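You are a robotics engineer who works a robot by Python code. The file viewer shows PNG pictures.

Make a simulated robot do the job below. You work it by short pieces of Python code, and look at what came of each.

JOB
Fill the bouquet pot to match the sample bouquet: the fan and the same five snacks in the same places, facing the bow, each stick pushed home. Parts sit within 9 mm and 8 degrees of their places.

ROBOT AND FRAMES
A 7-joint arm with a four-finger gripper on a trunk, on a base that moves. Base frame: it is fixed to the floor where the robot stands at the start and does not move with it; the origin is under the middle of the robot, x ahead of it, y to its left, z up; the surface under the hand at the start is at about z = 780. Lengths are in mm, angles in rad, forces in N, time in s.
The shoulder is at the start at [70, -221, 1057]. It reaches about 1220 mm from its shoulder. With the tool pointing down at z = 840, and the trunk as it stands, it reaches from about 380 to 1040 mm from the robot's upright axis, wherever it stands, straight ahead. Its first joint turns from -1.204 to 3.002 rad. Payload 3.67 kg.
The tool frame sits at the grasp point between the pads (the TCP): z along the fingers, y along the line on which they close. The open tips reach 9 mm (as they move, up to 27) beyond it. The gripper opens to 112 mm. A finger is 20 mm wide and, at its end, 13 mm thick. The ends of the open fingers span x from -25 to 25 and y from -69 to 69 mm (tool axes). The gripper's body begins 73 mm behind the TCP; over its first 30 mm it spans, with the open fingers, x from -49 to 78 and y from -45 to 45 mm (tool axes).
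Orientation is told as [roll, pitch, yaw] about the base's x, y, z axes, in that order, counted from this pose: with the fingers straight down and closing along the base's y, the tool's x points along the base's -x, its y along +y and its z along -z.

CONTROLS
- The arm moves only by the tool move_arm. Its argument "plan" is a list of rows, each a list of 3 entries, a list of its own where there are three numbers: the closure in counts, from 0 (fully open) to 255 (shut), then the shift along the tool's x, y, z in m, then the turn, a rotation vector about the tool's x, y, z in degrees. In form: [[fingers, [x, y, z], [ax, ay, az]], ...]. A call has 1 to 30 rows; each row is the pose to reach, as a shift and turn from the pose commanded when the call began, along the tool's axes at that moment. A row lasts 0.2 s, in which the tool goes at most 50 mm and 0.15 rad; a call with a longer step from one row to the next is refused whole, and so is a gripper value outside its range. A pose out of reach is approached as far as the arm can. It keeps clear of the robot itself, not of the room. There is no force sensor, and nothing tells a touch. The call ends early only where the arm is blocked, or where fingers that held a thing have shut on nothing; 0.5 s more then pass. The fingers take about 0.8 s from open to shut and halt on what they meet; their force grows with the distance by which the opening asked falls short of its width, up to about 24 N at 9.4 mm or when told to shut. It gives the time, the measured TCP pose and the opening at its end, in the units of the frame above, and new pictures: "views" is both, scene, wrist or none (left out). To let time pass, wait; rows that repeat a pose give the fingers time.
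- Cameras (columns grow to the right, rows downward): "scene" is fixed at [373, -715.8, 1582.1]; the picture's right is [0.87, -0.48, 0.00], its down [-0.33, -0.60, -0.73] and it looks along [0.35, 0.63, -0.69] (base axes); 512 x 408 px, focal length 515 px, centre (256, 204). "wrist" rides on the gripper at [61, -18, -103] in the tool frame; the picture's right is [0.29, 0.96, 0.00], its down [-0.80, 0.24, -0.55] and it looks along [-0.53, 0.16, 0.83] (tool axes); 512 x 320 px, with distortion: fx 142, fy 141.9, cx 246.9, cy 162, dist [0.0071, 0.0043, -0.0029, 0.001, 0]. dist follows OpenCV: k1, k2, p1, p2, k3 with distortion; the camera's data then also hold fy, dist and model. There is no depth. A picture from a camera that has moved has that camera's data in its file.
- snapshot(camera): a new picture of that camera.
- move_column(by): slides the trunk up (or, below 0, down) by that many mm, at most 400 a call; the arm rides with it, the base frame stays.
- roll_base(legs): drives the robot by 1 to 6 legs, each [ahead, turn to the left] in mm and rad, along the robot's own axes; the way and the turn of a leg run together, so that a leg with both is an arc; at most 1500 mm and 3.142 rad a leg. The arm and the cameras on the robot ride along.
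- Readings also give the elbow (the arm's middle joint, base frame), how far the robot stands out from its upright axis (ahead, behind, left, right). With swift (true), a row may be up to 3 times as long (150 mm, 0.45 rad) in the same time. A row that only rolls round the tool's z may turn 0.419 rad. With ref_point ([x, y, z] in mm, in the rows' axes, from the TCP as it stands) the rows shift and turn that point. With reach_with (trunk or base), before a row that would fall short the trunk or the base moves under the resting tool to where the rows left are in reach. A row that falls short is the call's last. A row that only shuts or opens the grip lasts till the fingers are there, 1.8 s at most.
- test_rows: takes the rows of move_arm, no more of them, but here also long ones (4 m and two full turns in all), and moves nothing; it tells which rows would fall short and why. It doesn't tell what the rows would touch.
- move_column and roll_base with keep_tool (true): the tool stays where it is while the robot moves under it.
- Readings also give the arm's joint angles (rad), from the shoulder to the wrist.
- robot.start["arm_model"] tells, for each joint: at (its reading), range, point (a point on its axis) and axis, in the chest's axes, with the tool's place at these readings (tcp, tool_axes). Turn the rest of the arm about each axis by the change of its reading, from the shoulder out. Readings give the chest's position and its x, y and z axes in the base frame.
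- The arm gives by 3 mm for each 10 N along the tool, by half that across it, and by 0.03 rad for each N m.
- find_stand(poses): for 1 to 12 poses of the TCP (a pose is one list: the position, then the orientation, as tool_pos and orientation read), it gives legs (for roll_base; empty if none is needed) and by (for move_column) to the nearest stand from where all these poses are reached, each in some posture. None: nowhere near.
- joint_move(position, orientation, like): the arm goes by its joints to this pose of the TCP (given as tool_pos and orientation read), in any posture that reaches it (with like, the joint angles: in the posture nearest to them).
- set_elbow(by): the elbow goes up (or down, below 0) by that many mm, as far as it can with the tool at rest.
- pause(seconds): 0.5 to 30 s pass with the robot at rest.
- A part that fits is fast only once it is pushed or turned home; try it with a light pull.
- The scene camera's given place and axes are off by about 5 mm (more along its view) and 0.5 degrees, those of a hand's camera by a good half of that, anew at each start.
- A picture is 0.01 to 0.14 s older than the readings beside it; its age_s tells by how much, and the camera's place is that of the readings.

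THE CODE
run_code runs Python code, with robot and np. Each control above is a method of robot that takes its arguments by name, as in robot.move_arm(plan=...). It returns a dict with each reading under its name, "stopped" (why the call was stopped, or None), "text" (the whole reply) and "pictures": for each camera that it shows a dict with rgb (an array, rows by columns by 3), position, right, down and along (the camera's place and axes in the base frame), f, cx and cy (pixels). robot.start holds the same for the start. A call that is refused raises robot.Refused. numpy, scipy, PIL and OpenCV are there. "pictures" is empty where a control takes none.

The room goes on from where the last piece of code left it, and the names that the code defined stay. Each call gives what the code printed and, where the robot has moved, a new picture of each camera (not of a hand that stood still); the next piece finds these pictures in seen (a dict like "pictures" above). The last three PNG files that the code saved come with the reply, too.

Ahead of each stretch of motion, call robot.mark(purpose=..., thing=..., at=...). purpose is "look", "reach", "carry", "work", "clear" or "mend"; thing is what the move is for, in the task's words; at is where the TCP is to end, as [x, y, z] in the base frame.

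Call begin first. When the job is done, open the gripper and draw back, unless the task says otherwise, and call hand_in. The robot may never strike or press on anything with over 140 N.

Request:
begin()

```text
The code runs in /workdir/runs/start0.
time_s: 0.0
tool_pos: [700.9, -220.2, 1208.5]
orientation: [0.0, 0.0, -0.001]
opening: 112.0
joint angles: [2.89, 0.042, 0.044, 1.653, -0.054, -1.239, 0.049]
elbow: [236.0, -240.8, 1551.4]
trunk travel left (down, up): [-505.0, 335.0]
robot x, y, heading: [-0.5, -2.6, 0.001]
stands out: [749.0, 280.0, 300.0, 301.0]
chest position: [-0.5, -1.4, 1057.6]
chest axes: [[1.0, 0.0, -0.0001], [0.0, 1.0, 0.0003], [0.0001, -0.0003, 1.0]]
at 0 s; pictures: scene, wrist
```

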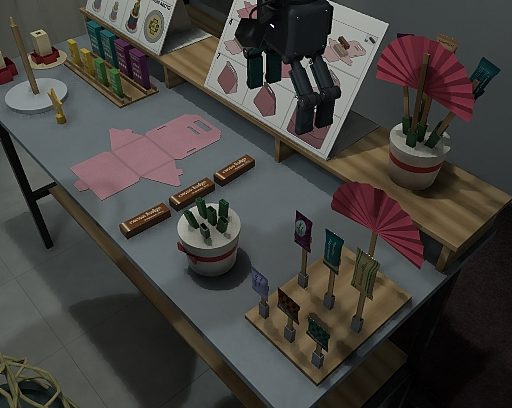

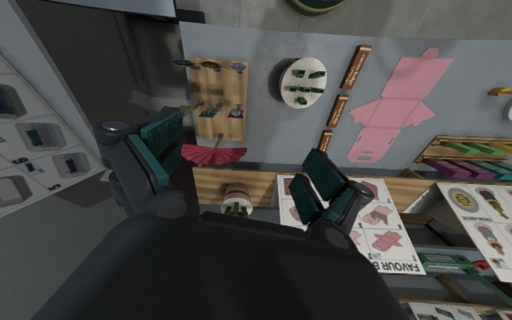

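```python
from PIL import Image
import cv2
print(robot.start.keys())
for k,v in robot.start.items():
    if k!='pictures': print(k,v)
P=robot.start['pictures']
for c in P:
    print(c,{k:v for k,v in P[c].items() if k!='rgb'})
def crop(pic,box,s,name):
    rgb=pic['rgb'] if isinstance(pic,dict) else pic
    im=Image.fromarray(np.asarray(rgb).astype(np.uint8)).crop(box)
    im=im.resize((im.width*s,im.height*s),Image.BICUBIC); im.save(name)
crop(P['scene'],(360,20,512,200),6,'a.png')
crop(P['scene'],(230,170,440,390),5,'b.png')
crop(P['scene'],(160,180,260,290),9,'c.png')
```

```text
dict_keys(['stopped', 'text', 'time_s', 'tool_pos', 'orientation', 'opening', 'joint angles', 'elbow', 'trunk travel left (down, up)', 'robot x, y, heading', 'stands out', 'chest position', 'chest axes', 'pictures', 'arm_model'])
stopped None
text time_s: 0.0
tool_pos: [700.9, -220.2, 1208.5]
orientation: [0.0, 0.0, -0.001]
opening: 112.0
joint angles: [2.89, 0.042, 0.044, 1.653, -0.054, -1.239, 0.049]
elbow: [236.0, -240.8, 1551.4]
trunk travel left (down, up): [-505.0, 335.0]
robot x, y, heading: [-0.5, -2.6, 0.001]
stands out: [749.0, 280.0, 300.0, 301.0]
chest position: [-0.5, -1.4, 1057.6]
chest axes: [[1.0, 0.0, -0.0001], [0.0, 1.0, 0.0003], [0.0001, -0.0003, 1.0]]
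time_s 0.0
tool_pos [700.9, -220.2, 1208.5]
orientation [0.0, 0.0, -0.001]
opening 112.0
joint angles [2.89, 0.042, 0.044, 1.653, -0.054, -1.239, 0.049]
elbow [236.0, -240.8, 1551.4]
trunk travel left (down, up) [-505.0, 335.0]
robot x, y, heading [-0.5, -2.6, 0.001]
stands out [749.0, 280.0, 300.0, 301.0]
chest position [-0.5, -1.4, 1057.6]
chest axes [[1.0, 0.0, -0.0001], [0.0, 1.0, 0.0003], [0.0001, -0.0003, 1.0]]
arm_model {'at': [2.89027, 0.04102, 0.04311, 1.65265, -0.05341, -1.23988, 0.04904], 'range': [[-1.15192, 2.96706], [-0.40143, 2.56563], [-2.56563, 2.56563], [0.03491, 2.51327], [-2.86234, 2.86234], [-2.00713, 2.00713], [-3.00197, 3.00197]], 'point': [[69.8, -135.9, 0.1], [69.8, -221.2, 0.2], [108.6, -227.5, 151.1], [234.3, -240.8, 494.4], [391.4, -235.1, 479.1], [699.7, -220.0, 373.0], [699.7, -220.0, 318.0]], 'axis': [[0.0, -1.0, 0.0003], [0.9686, -0.0001, -0.2485], [0.2483, -0.0408, 0.9678], [-0.0316, 0.9982, 0.0502], [0.9446, 0.0462, -0.3248], [0.0489, -0.9988, 0.0003], [0.0001, -0.0003, -1.0]], 'slides': [False, False, False, False, False, False, False], 'tcp': [699.7, -220.1, 151.5], 'tool_axes': [[-1.0, 0.0, -0.0001], [0.0, 1.0, -0.0003], [0.0001, -0.0003, -1.0]]}
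scene {'position': array([ 373. , -715.8, 1582.1]), 'right': array([ 0.8749, -0.4843,  0.    ]), 'down': array([-0.3333, -0.6021, -0.7255]), 'along': array([ 0.3514,  0.6347, -0.6882]), 'f': 514.7, 'cx': 256.0, 'cy': 204.0, 'age_s': 0.057}
wrist {'position': array([ 640. , -239.2, 1310.5]), 'right': array([-2.879e-01,  9.577e-01,  9.000e-04]), 'down': array([0.7977, 0.2393, 0.5535]), 'along': array([ 0.5299,  0.16  , -0.8328]), 'f': 142.0, 'cx': 246.9, 'cy': 162.0, 'fy': 141.9, 'dist': array([ 0.0071,  0.0043, -0.0029,  0.001 ,  0.    ]), 'model': 'radial', 'age_s': 0.028}
at 0 s; pictures: a.png, b.png, c.png
```

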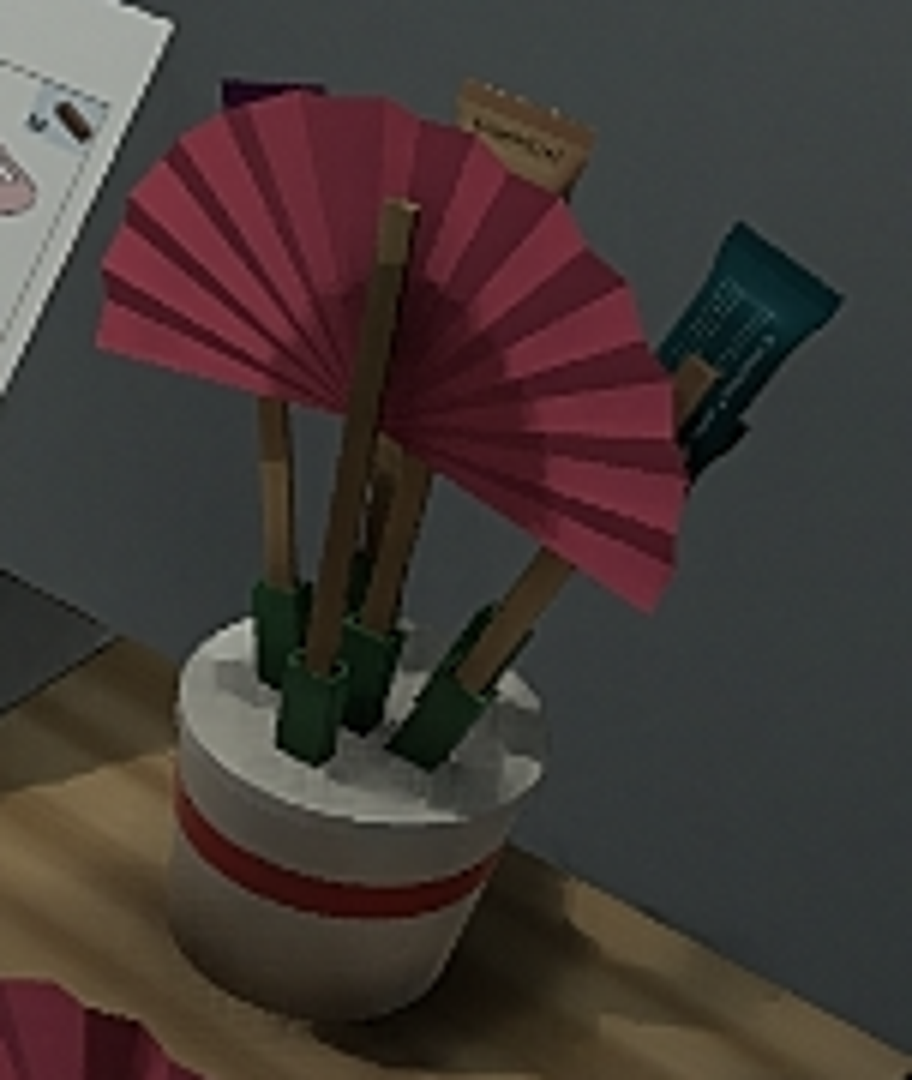

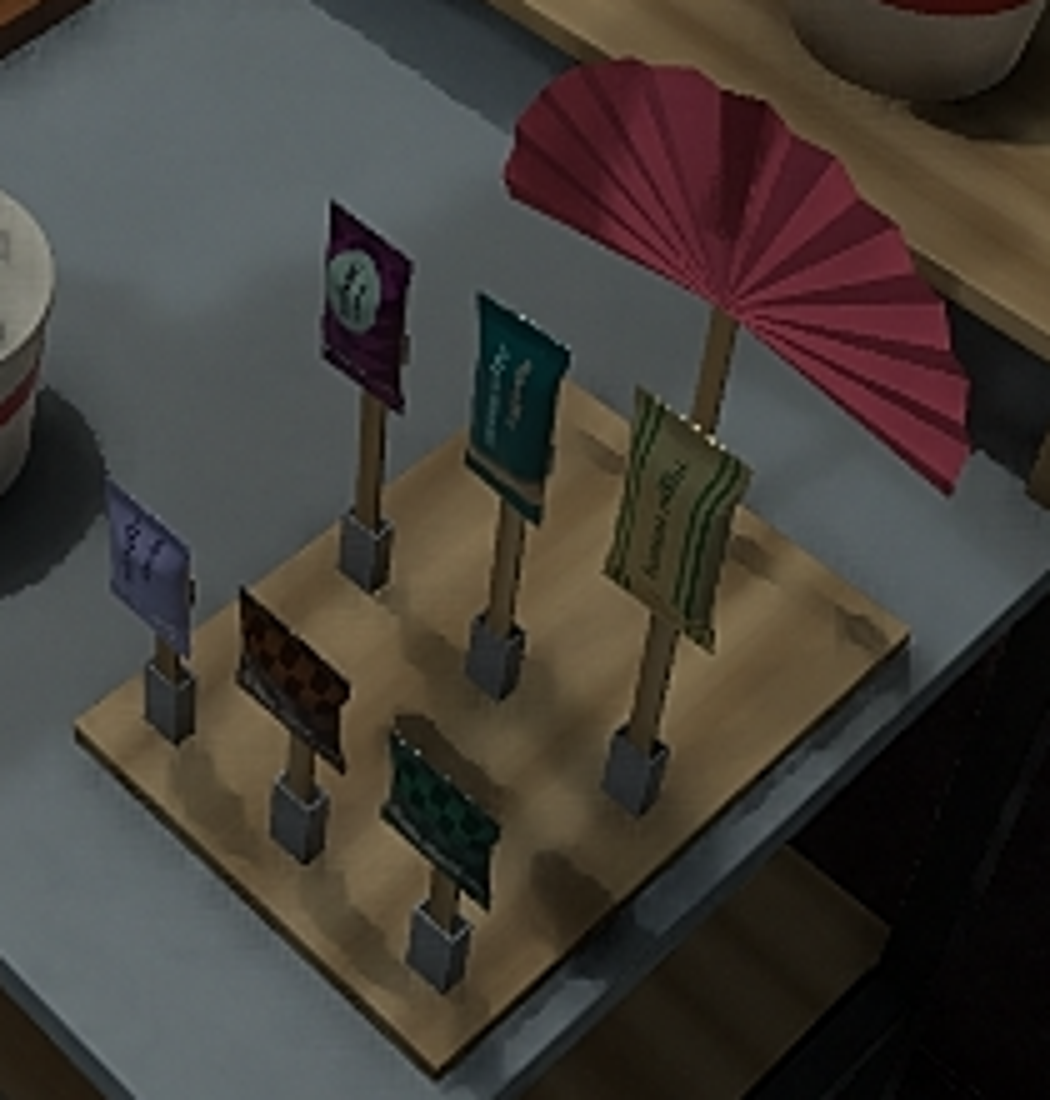

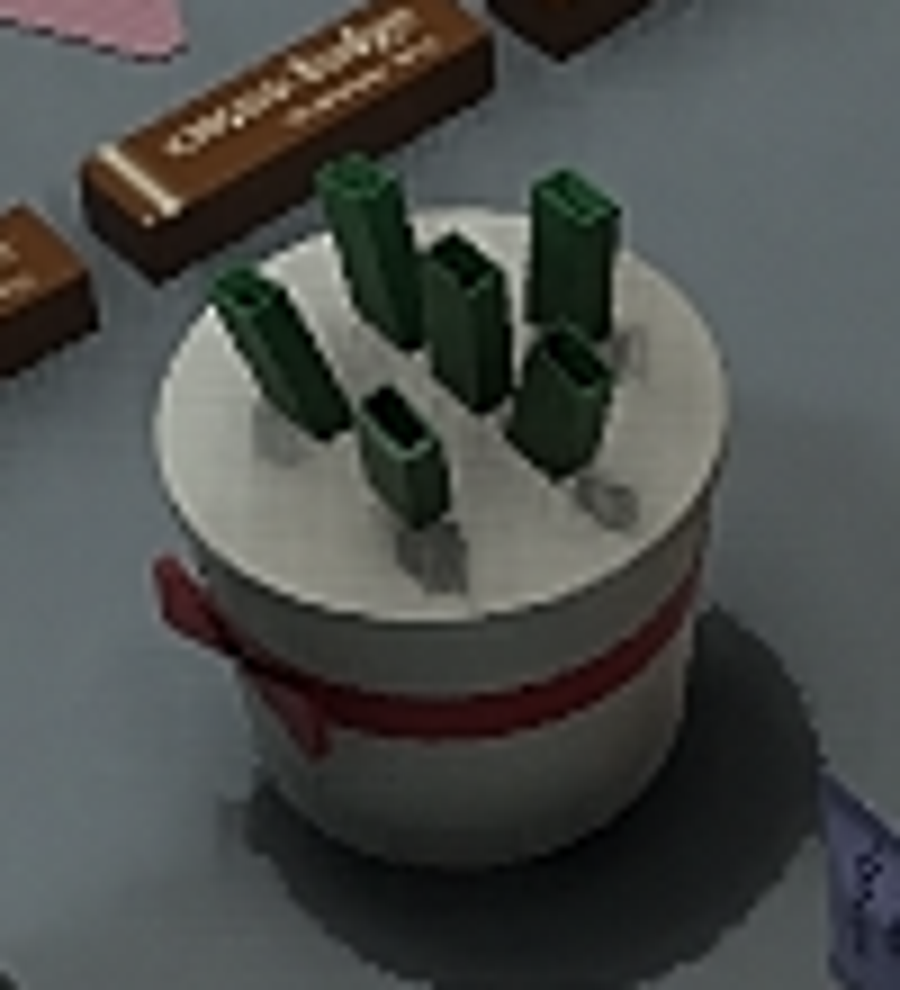

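```python
from scipy.spatial.transform import Rotation as Rot
from scipy.optimize import least_squares
np.set_printoptions(precision=3,suppress=True,linewidth=150)
def camR(p): return np.array([p['right'],p['down'],p['along']],float)
def K(p): return np.array([[p['f'],0,p['cx']],[0,p.get('fy',p['f']),p['cy']],[0,0,1.]])
def ray(p,uv):
    d=np.array(p.get('dist',np.zeros(5)),float)
    x=cv2.undistortPoints(np.array([[uv]],float),K(p),d)[0,0]
    v=camR(p).T@np.array([x[0],x[1],1.]); return v/np.linalg.norm(v)
def proj(p,X):
    X=np.atleast_2d(np.array(X,float))
    Xc=(X-p['position'])@camR(p).T
    d=np.array(p.get('dist',np.zeros(5)),float)
    return cv2.projectPoints(Xc,np.zeros(3),np.zeros(3),K(p),d)[0][:,0,:]
def onz(p,uv,z):
    r=ray(p,uv); return p['position']+r*(z-p['position'][2])/r[2]
def tri(obs):
    A=np.zeros((3,3));b=np.zeros(3)
    for p,uv in obs:
        r=ray(p,uv);M=np.eye(3)-np.outer(r,r);A+=M;b+=M@p['position']
    X=np.linalg.solve(A,b)
    return X,[float(np.linalg.norm(np.cross(X-p['position'],ray(p,uv)))) for p,uv in obs]
def crop(pic,box,s,name,g=1.0,gain=1.0):
    rgb=pic['rgb'] if isinstance(pic,dict) else pic
    a=np.clip(255*(np.asarray(rgb)*gain/255.)**g,0,255).astype(np.uint8)
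    im=Image.fromarray(a).crop(box)
    im=im.resize((im.width*s,im.height*s),Image.BICUBIC); im.save(name)
S0=P['scene'];W0=P['wrist']
crop(W0,(165,45,345,225),6,'a.png',0.8)
crop(W0,(270,50,335,115),14,'b.png',0.8)
crop(S0,(0,0,512,408),2,'c.png',0.7)
```

```text
at 0 s; pictures: a.png, b.png, c.png
```

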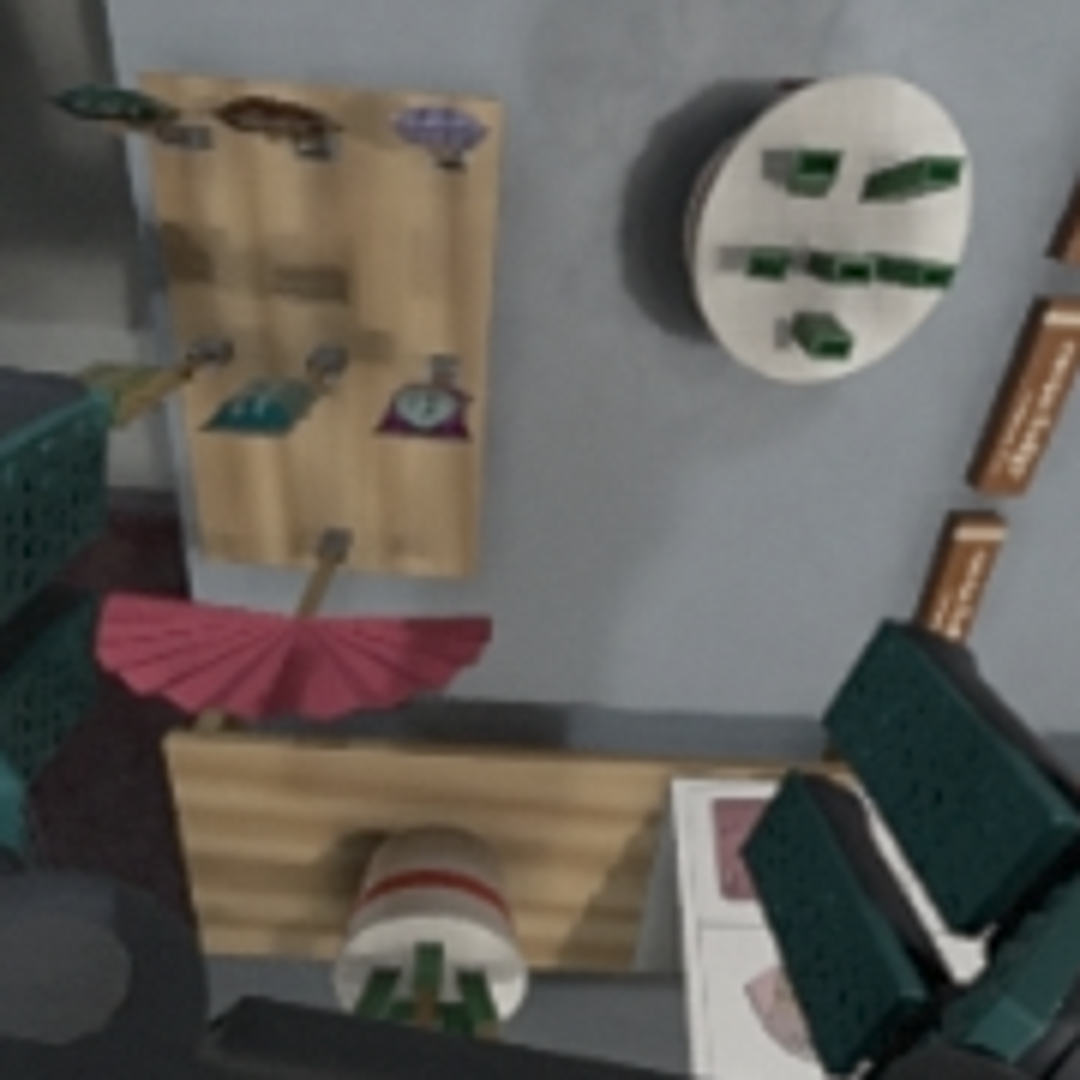

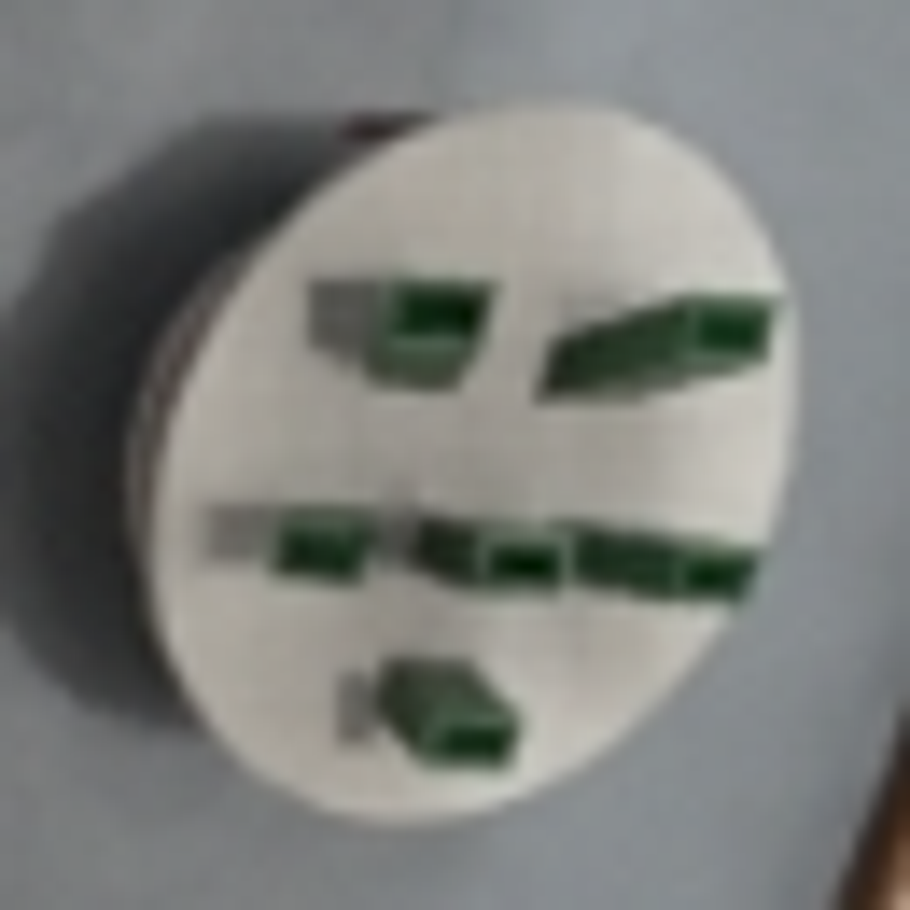

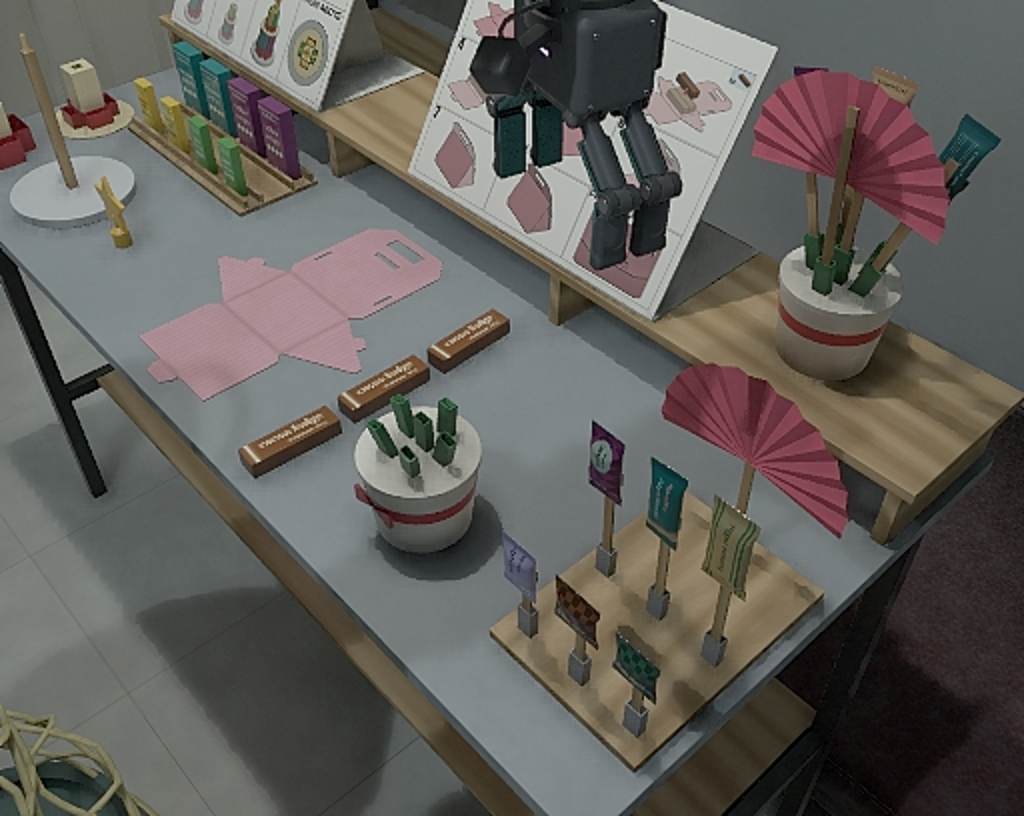

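```python
def uv(o,s,p): return (o[0]+p[0]/s,o[1]+p[1]/s)
sc={'FL':(250,288),'FR':(396,420),'ML':(357,180),'MC':(463,260),'MR':(575,355),'B':(573,198)}
wc={'FL':(733,328),'FR':(440,312),'ML':(715,575),'MC':(525,562),'MR':(320,550),'B':(470,740)}
for k in sc:
    print(k,*tri([(S0,uv((160,180),9,sc[k])),(W0,uv((270,50),14,wc[k]))]))
pairs={'rack FL':((77,727),(503,100)),'rack FR':((440,1070),(140,72)),'rack BR':((908,632),(205,562)),
'purple TL':((332,202),(470,435)),'purple TR':((412,265),(377,432)),'teal TL':((480,292),(288,433)),'teal TR':((571,350),(203,430)),
'lav TL':((108,480),(487,130)),'lav TR':((190,548),(392,125)),'brown TL':((243,588),(312,115)),'brown TR':((350,690),(218,110)),
'green TL':((393,728),(150,100)),'green TR':((500,825),(54,98)),'fanL':((507,190),(490,620)),'fanR':((950,493),(108,597)),'fanC':((728,310),(303,618)),
'h purple':((367,525),(445,372)),'h teal':((497,635),(325,362)),'h khaki':((638,748),(205,355)),'h green':((440,922),(175,135)),'h brown':((300,795),(312,145)),'h lav':((170,672),(450,158))}
for k,(a,b) in pairs.items():
    print(k,*tri([(S0,uv((230,170),5,a)),(W0,uv((165,45),6,b))]))
print('sample fan socket',*tri([(S0,uv((360,20),6,(318,662))),(W0,uv((165,45),6,(428,992)))]))
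for u in [(459,248),(512,202),(390,131),(330,160)]:
    print(u,onz(S0,u,850),onz(S0,u,860))
```

```text
FL [597.421 -59.703 911.353] [5.6737184868446215, 5.673718486844571]
FR [ 608.637 -108.643  911.584] [6.123041485008352, 6.123041485008333]
ML [630.542 -41.306 912.025] [6.083143696817214, 6.08314369681715]
MC [638.267 -77.306 916.068] [5.75882138482764, 5.758821384827519]
MR [ 646.429 -113.516  916.797] [5.941847499604267, 5.9418474996039565]
B [666.82  -72.003 916.715] [6.201580152013675, 6.20158015201362]
rack FL [ 622.355 -234.845  788.041] [4.530443744870959, 4.530443744870949]
rack FR [ 663.711 -408.84   788.281] [4.111461909476723, 4.1114619094766]
rack BR [ 912.215 -350.09   795.289] [3.916122282986576, 3.916122282986509]
purple TL [ 727.59  -218.814  993.393] [3.2505789261708236, 3.250578926170852]
purple TR [ 737.511 -252.09   989.037] [3.4403141033752664, 3.4403141033750195]
teal TL [ 742.553 -281.885 1001.648] [3.9448874152494695, 3.9448874152496685]
teal TR [ 753.584 -312.699  997.596] [2.1828672415446078, 2.182867241544688]
lav TL [ 635.431 -238.096  924.361] [5.454014993020443, 5.454014993020329]
lav TR [ 645.126 -273.304  922.089] [4.380910355248767, 4.380910355248712]
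brown TL [ 649.514 -300.802  930.385] [5.404717632922409, 5.404717632922507]
brown TR [ 661.971 -339.31   914.551] [2.0840332982277134, 2.0840332982275576]
green TL [ 664.574 -361.415  921.188] [3.5447977649213422, 3.5447977649214657]
green TR [ 676.642 -399.916  911.44 ] [2.1578005184145925, 2.1578005184145934]
fanL [ 837.092 -177.96   915.198] [4.840670766870995, 4.840670766870845]
fanR [ 880.983 -369.148  916.095] [4.149242980963532, 4.149242980963243]
fanC [ 862.536 -271.596  922.242] [2.439353991014512, 2.4393539910148165]
h purple [ 746.568 -230.678  826.516] [3.575668492911709, 3.5756684929119613]
h teal [ 760.9   -294.121  824.768] [3.2842065021322107, 3.2842065021319526]
h khaki [ 776.361 -356.618  824.193] [3.1138876459076315, 3.113887645907532]
h green [ 680.562 -379.761  823.521] [4.7860483688698645, 4.786048368869834]
h brown [ 665.553 -317.014  823.765] [4.828513292121809, 4.828513292121679]
h lav [ 651.433 -252.574  824.584] [5.024958603746926, 5.0249586037468355]
sample fan socket [1017.126 -161.268 1016.286] [0.47378408103230235, 0.4737840810320883]
(459, 248) [1024.838 -333.055  850.   ] [1015.934 -338.283  860.   ]
(512, 202) [1214.554 -292.636  850.   ] [1203.059 -298.416  860.   ]
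(390, 131) [1156.566   27.192  850.   ] [1145.863   17.044  860.   ]
(330, 160) [964.217   5.033 850.   ] [956.142  -4.813 860.   ]
at 0 s; pictures: none, as the robot has not moved
```

```python
from scipy.spatial.transform import Slerp, RotationSpline
from scipy.interpolate import CubicSpline, PchipInterpolator
R0=np.diag([-1.,1,-1])
def o2R(o): return Rot.from_euler('xyz',o).as_matrix()@R0
def R2o(R): return Rot.from_matrix(R@R0).as_euler('xyz')
def deg(r,p,y): return o2R(np.radians([r,p,y]))
state={'r':robot.start,'g':0}
views=[]
def pose(r=None):
    r=r or state['r']; return np.array(r['tool_pos'],float),o2R(r['orientation'])
def keep(r,name):
    state['r']=r
    if r['pictures']:
        p,R=pose(r); views.append(dict(name=name,p=p,R=R,open=r['opening'],**r['pictures']))
keep(robot.start,'start')
def path(wps,g=None,vmax=42,wmax=0.135,blend=25,nmin=2,start=None):
    # wps: list of (pos,R); polyline with rounded corners, eased at both ends
    p0,Rs=start or pose()
    Ps=[p0]+[np.array(w[0],float) for w in wps]; Rl=[Rs]+[w[1] for w in wps]
    T=[0]
    for i in range(1,len(Ps)):
        T.append(T[-1]+max(np.linalg.norm(Ps[i]-Ps[i-1])/vmax,Rot.from_matrix(Rl[i-1].T@Rl[i]).magnitude()/wmax,1e-3))
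    T=np.array(T);Ps=np.array(Ps)
    sl=Slerp(T,Rot.from_matrix(np.array(Rl)))
    lin=lambda t:np.array([np.interp(t,T,Ps[:,k]) for k in range(3)])
    def at(t):
        for i in range(1,len(T)-1):
            b=min(blend/vmax,(T[i]-T[i-1])/2,(T[i+1]-T[i])/2)
            if abs(t-T[i])<b:
                s=(t-T[i]+b)/(2*b)
                return (1-s)**2*lin(T[i]-b)+2*s*(1-s)*Ps[i]+s*s*lin(T[i]+b)
        return lin(t)
    n=max(nmin,int(np.ceil(T[-1]+1.0)))
    w=np.ones(n)
    if n>2: w[0]=w[-1]=0.5
    ts=np.minimum(np.cumsum(w)/w.sum()*T[-1],T[-1])
    rows=[]
    for i,t in enumerate(ts):
        gg=state['g'] if g is None else (g((i+1)/n) if callable(g) else g)
        rows.append([int(round(gg)),(Rs.T@(at(t)-p0)/1000).tolist(),Rot.from_matrix(Rs.T@sl(t).as_matrix()).as_rotvec(degrees=True).tolist()])
    return rows
def run(rows,name,v='both'):
    r=robot.move_arm(plan=rows,views=v) if v else robot.move_arm(plan=rows)
    state['g']=rows[-1][0]; keep(r,name)
    print(name,len(views)-1,'rows',len(rows),'t',r['time_s'],r['tool_pos'],np.degrees(r['orientation']),'open',r['opening'],'stopped',r['stopped'],'q',r['joint angles'])
    return r
def go(wps,name,g=None,v='both',**k): return run(path(wps,g,**k),name,v)
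A=([655,-65,958],deg(0,-12,10)); B=([900,-165,1075],deg(0,-55,10))
print(A[1],B[1])
print(robot.test_rows(plan=path([A,B]))['text'])
```

```text
[[-0.963 -0.174  0.205]
 [-0.17   0.985  0.036]
 [-0.208 -0.    -0.978]] [[-0.565 -0.174  0.807]
 [-0.1    0.985  0.142]
 [-0.819  0.    -0.574]]
every row is in reach
at 0 s; pictures: scene, wrist
```

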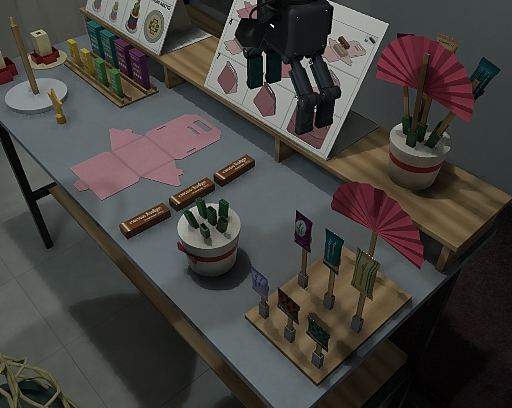

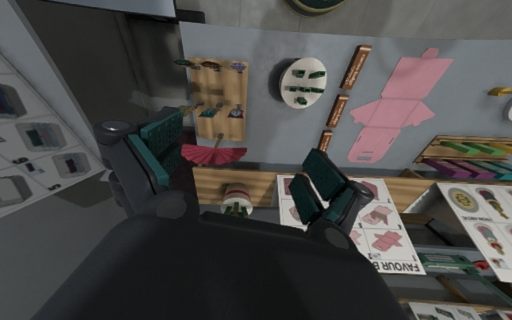

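```python
robot.mark(purpose="look",thing="sockets of the bouquet pot",at=A[0])
r=go([A],'potlook')
crop(views[-1]['wrist'],(150,20,390,220),5,'a.png',0.8)
```

```text
potlook 1 rows 9 t 2.3 [651.0, -66.3, 957.2] [ -0.115 -11.975   9.969] open 112.0 stopped None q [2.777, -0.115, 0.239, 2.086, -0.005, -0.464, 0.098]
at 2 s; pictures: scene, wrist, a.png
```

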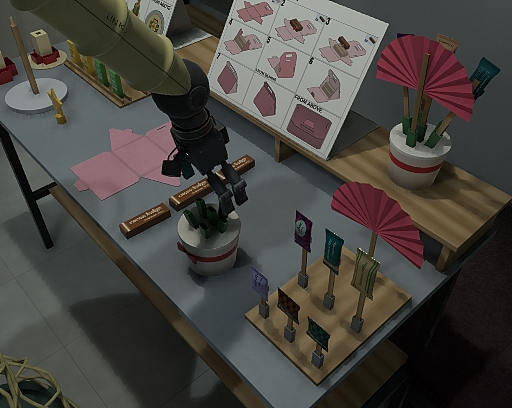

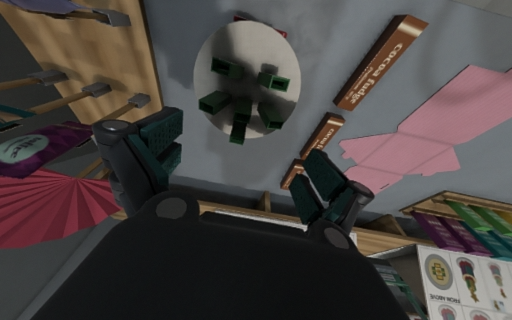

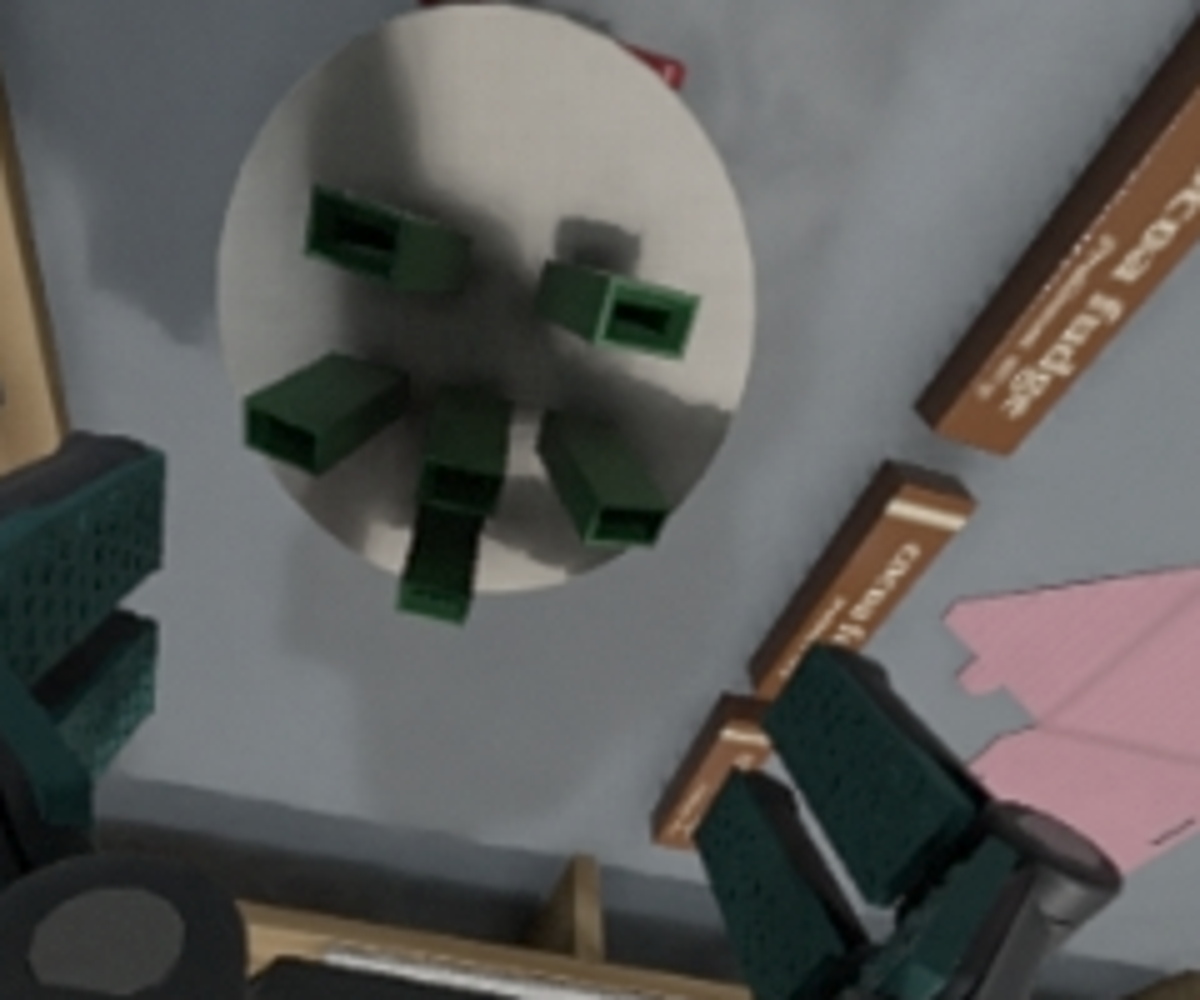

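```python
print(r['text'])
r2=robot.snapshot(camera='wrist')
print(r2['text'],r2.keys())
for p in (r['pictures']['wrist'],seen['wrist'],r2['pictures']['wrist']): print({k:v for k,v in p.items() if k in('position','right','along','age_s')})
d=r2['pictures']['wrist']['rgb'].astype(float)-seen['wrist']['rgb']; print(d.std())
d=r['pictures']['wrist']['rgb'].astype(float)-seen['wrist']['rgb']; print(d.std())
```

```text
time_s: 2.3
tool_pos: [651.0, -66.3, 957.2]
orientation: [-0.002, -0.209, 0.174]
opening: 112.0
joint angles: [2.777, -0.115, 0.239, 2.086, -0.005, -0.464, 0.098]
elbow: [285.2, -153.2, 1525.9]
joints allow a turn about the tool's z of: [0.873, -4.014]
trunk travel left (down, up): [-505.0, 335.0]
robot x, y, heading: [-0.5, -2.6, 0.001]
stands out: [689.0, 280.0, 300.0, 300.0]
chest position: [-0.7, -1.2, 1057.6]
chest axes: [[1.0, -0.0001, 0.0], [0.0001, 1.0, 0.0], [0.0, 0.0, 1.0]]
taken dict_keys(['stopped', 'text', 'taken', 'pictures'])
{'position': array([ 573.8,  -97.8, 1044.6]), 'right': array([-0.442,  0.895, -0.062]), 'along': array([ 0.655,  0.275, -0.704]), 'age_s': 0.026}
{'position': array([ 573.8,  -97.8, 1044.6]), 'right': array([-0.442,  0.895, -0.062]), 'along': array([ 0.655,  0.275, -0.704]), 'age_s': 0.026}
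{'position': array([ 573.8,  -97.8, 1044.6]), 'right': array([-0.442,  0.895, -0.062]), 'along': array([ 0.655,  0.275, -0.704]), 'age_s': 0.026}
1.3372307770475313
1.6276590389462469
at 2 s; pictures: none, as the robot has not moved
```

```python
def settle(n=6):
    # average a few pictures taken at rest into the last view
    for c in ('scene','wrist'):
        ps=[robot.snapshot(camera=c)['pictures'][c] for _ in range(n)]
        p=dict(ps[-1]); p['rgb']=np.mean([q['rgb'] for q in ps],0); views[-1][c]=p
settle(3)
robot.mark(purpose="look",thing="sample bouquet",at=B[0])
r=go([([740,-95,1040],deg(0,-30,10)),B],'sample',blend=60)
crop(views[-1]['wrist'],(170,90,330,230),7,'a.png',0.7)
```

```text
sample 2 rows 9 t 4.6 [901.1, -164.2, 1076.4] [  0.344 -55.061   9.855] open 112.0 stopped None q [2.651, 0.082, 0.119, 1.829, -0.126, 0.124, -0.04]
at 5 s; pictures: scene, wrist, a.png
```

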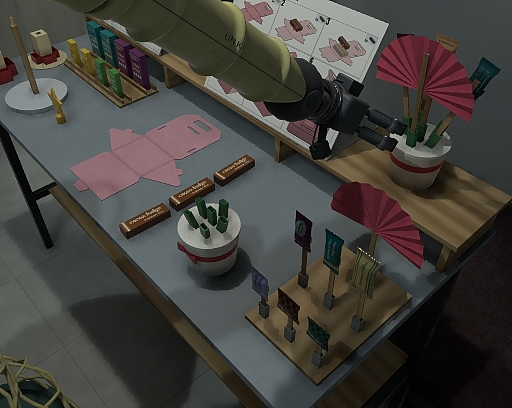

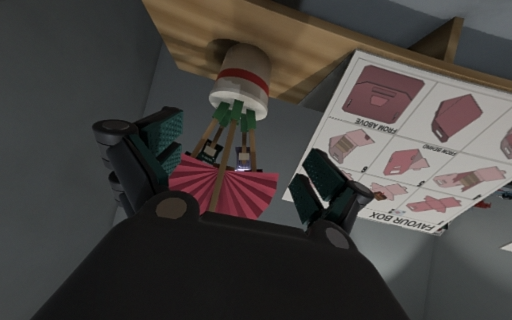

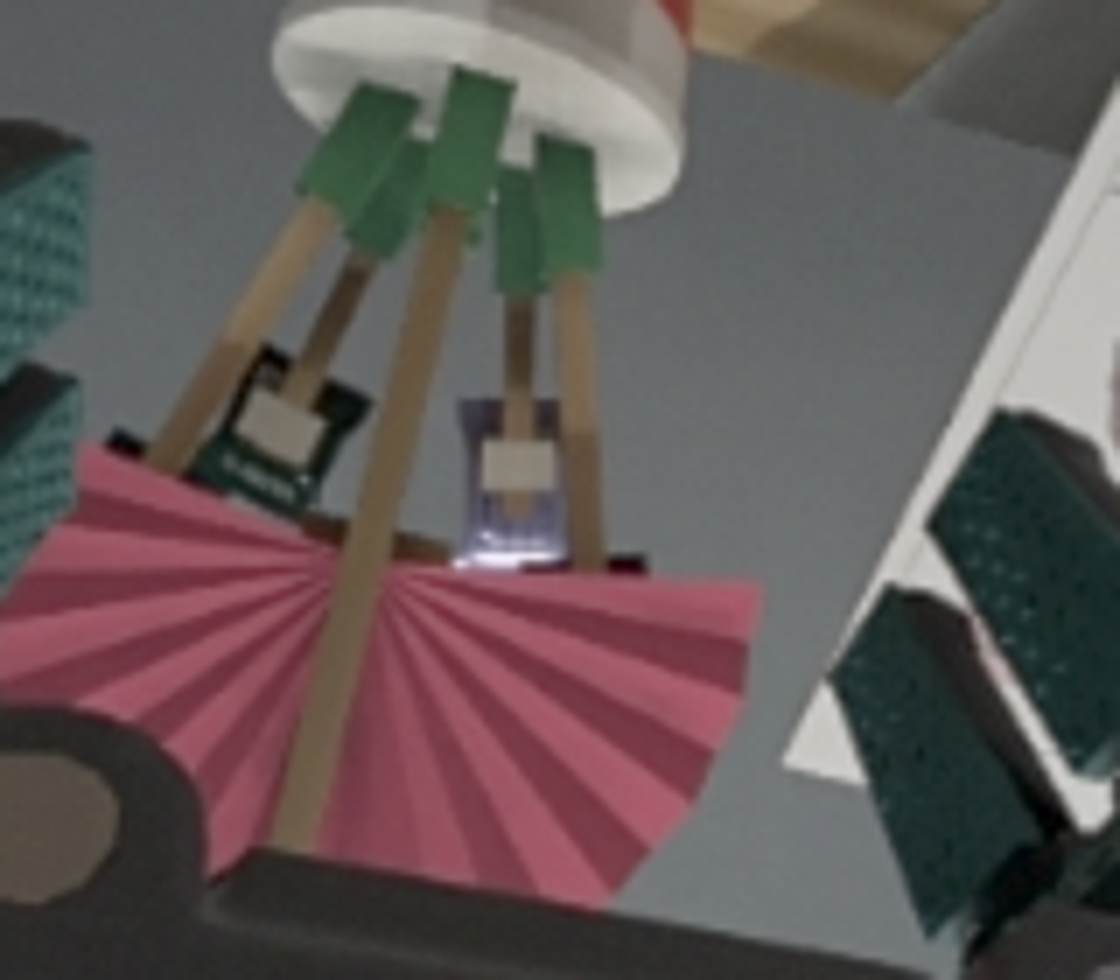

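```python
settle(4)
crop(views[0]['wrist'],(160,20,512,300),4,'a.png',0.8)
crop(views[1]['wrist'],(0,0,512,270),3,'b.png',0.7)
crop(views[2]['wrist'],(130,0,512,260),4,'c.png',0.8)
```

```text
at 5 s; pictures: a.png, b.png, c.png
```

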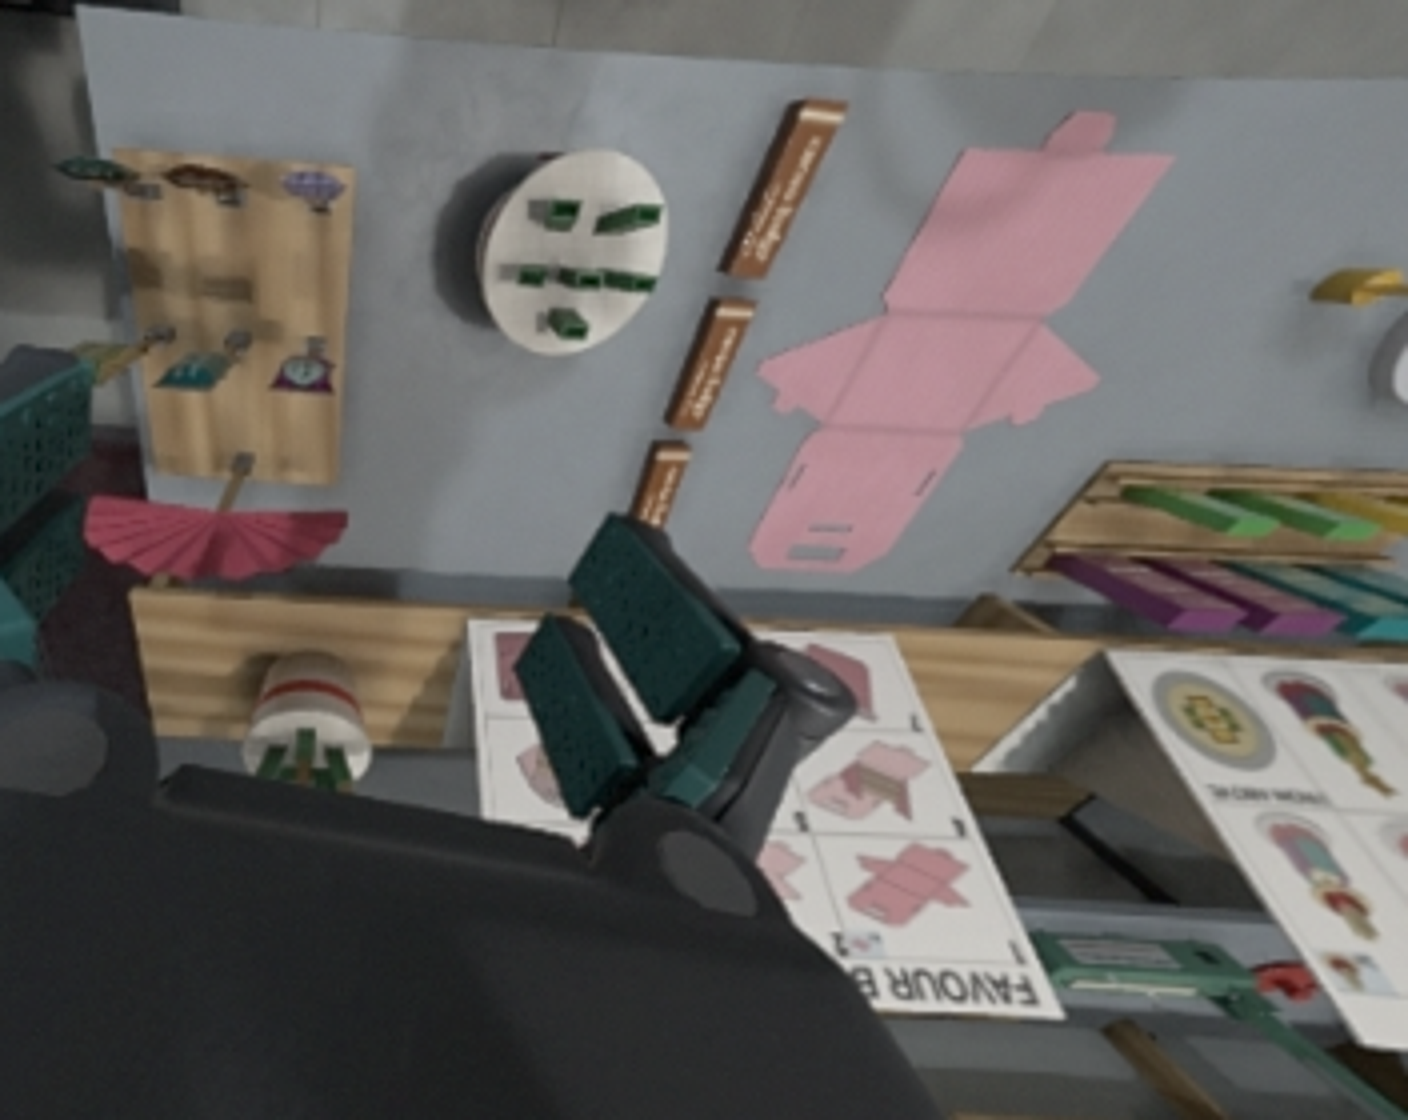

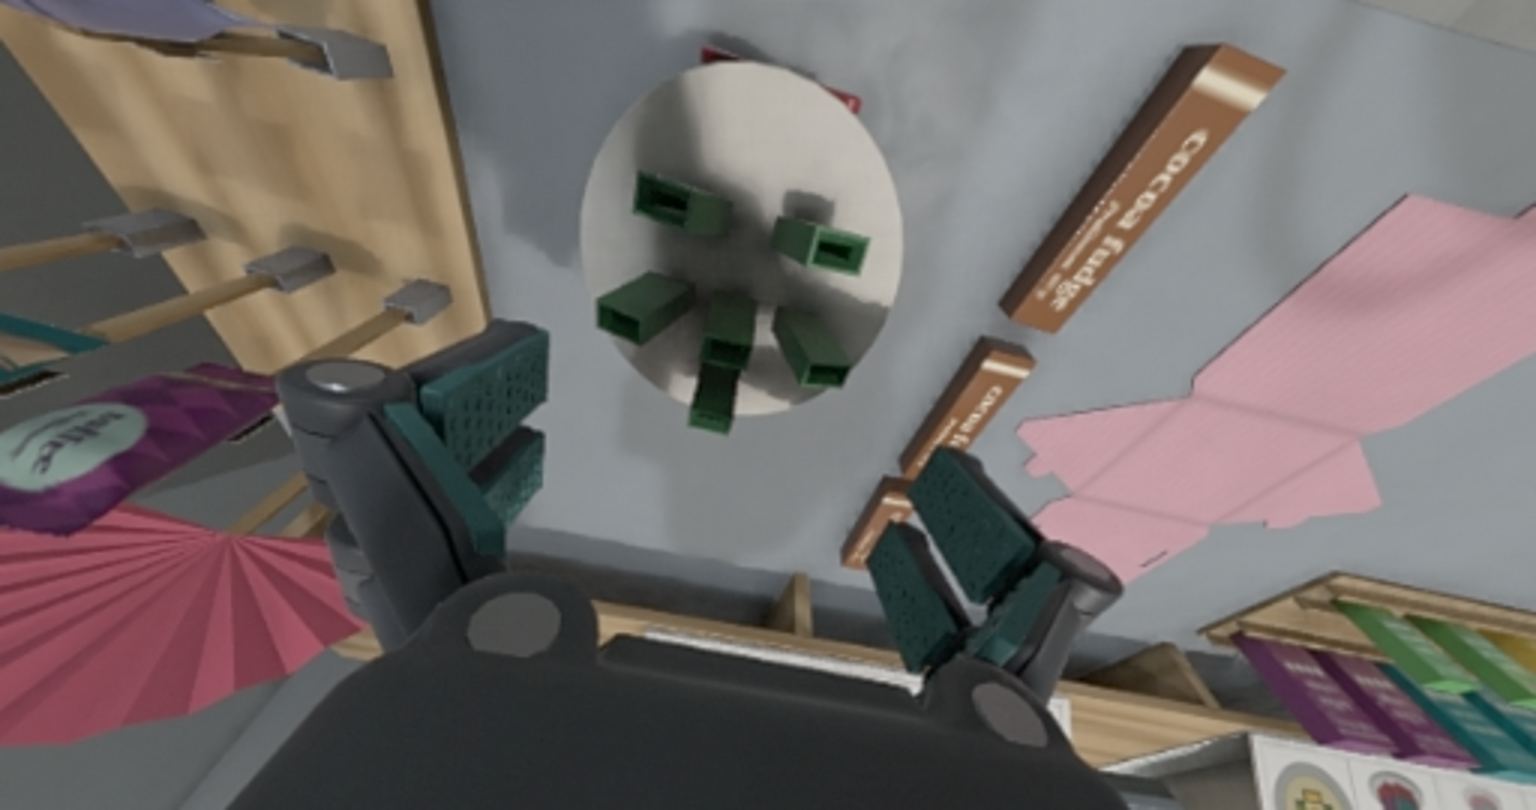

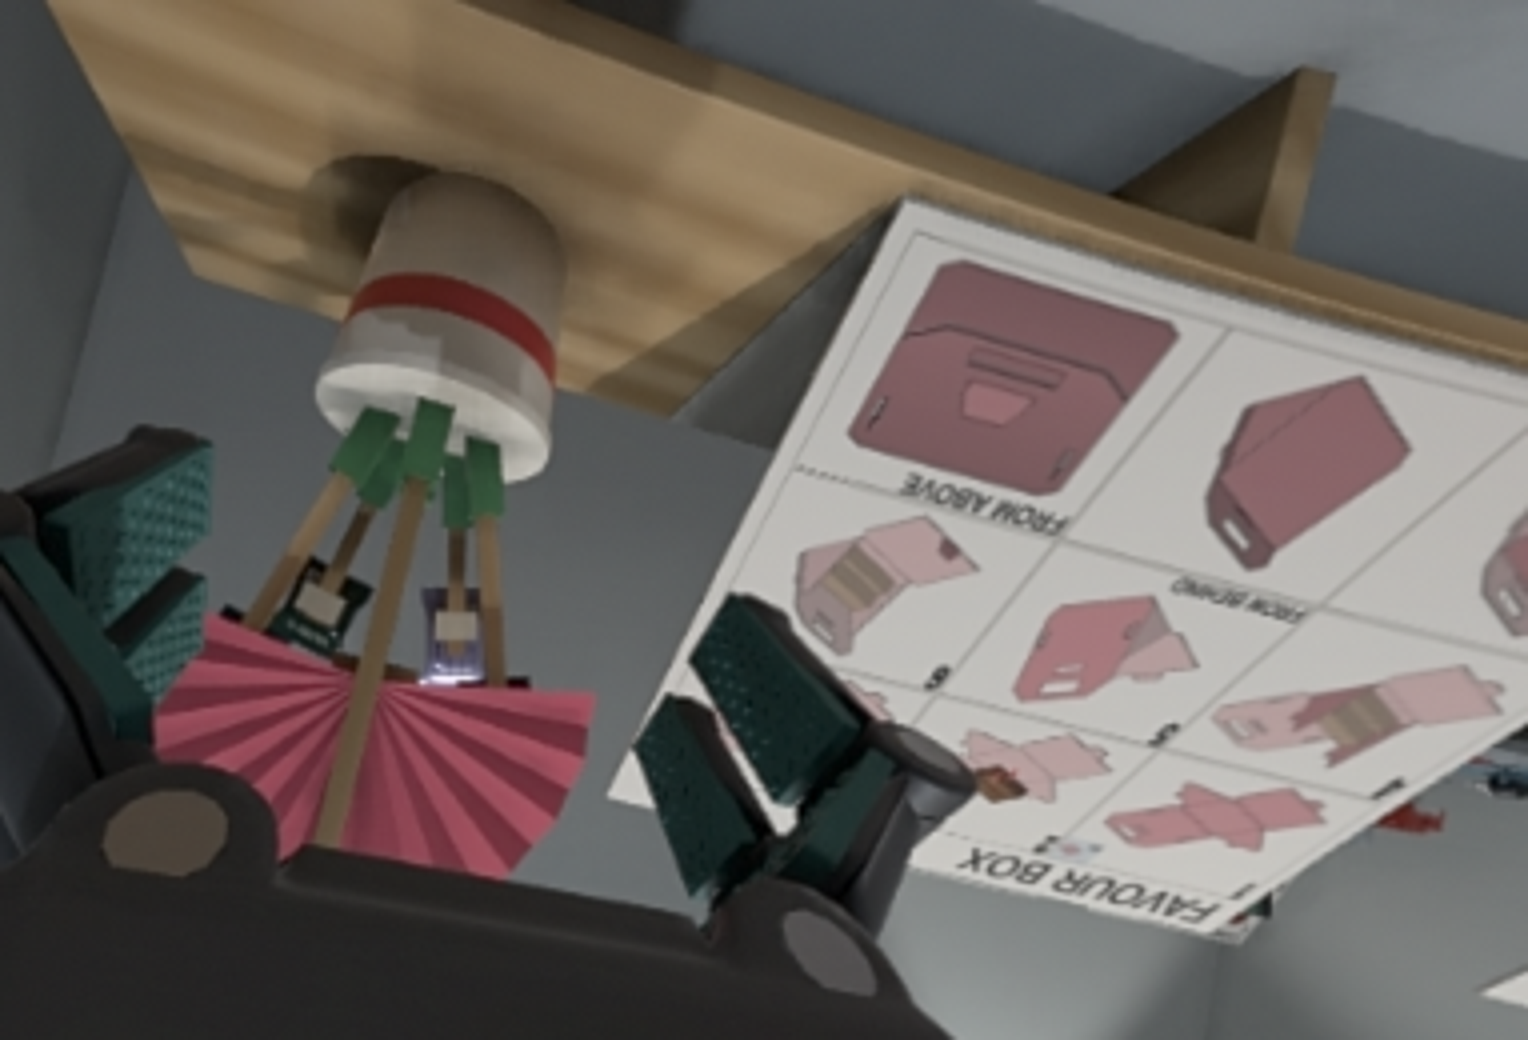

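```python
crop(views[2]['scene'],(60,100,270,280),6,'a.png',0.7)
crop(views[1]['scene'],(190,0,512,270),4,'b.png',0.7)
```

```text
at 5 s; pictures: a.png, b.png
```

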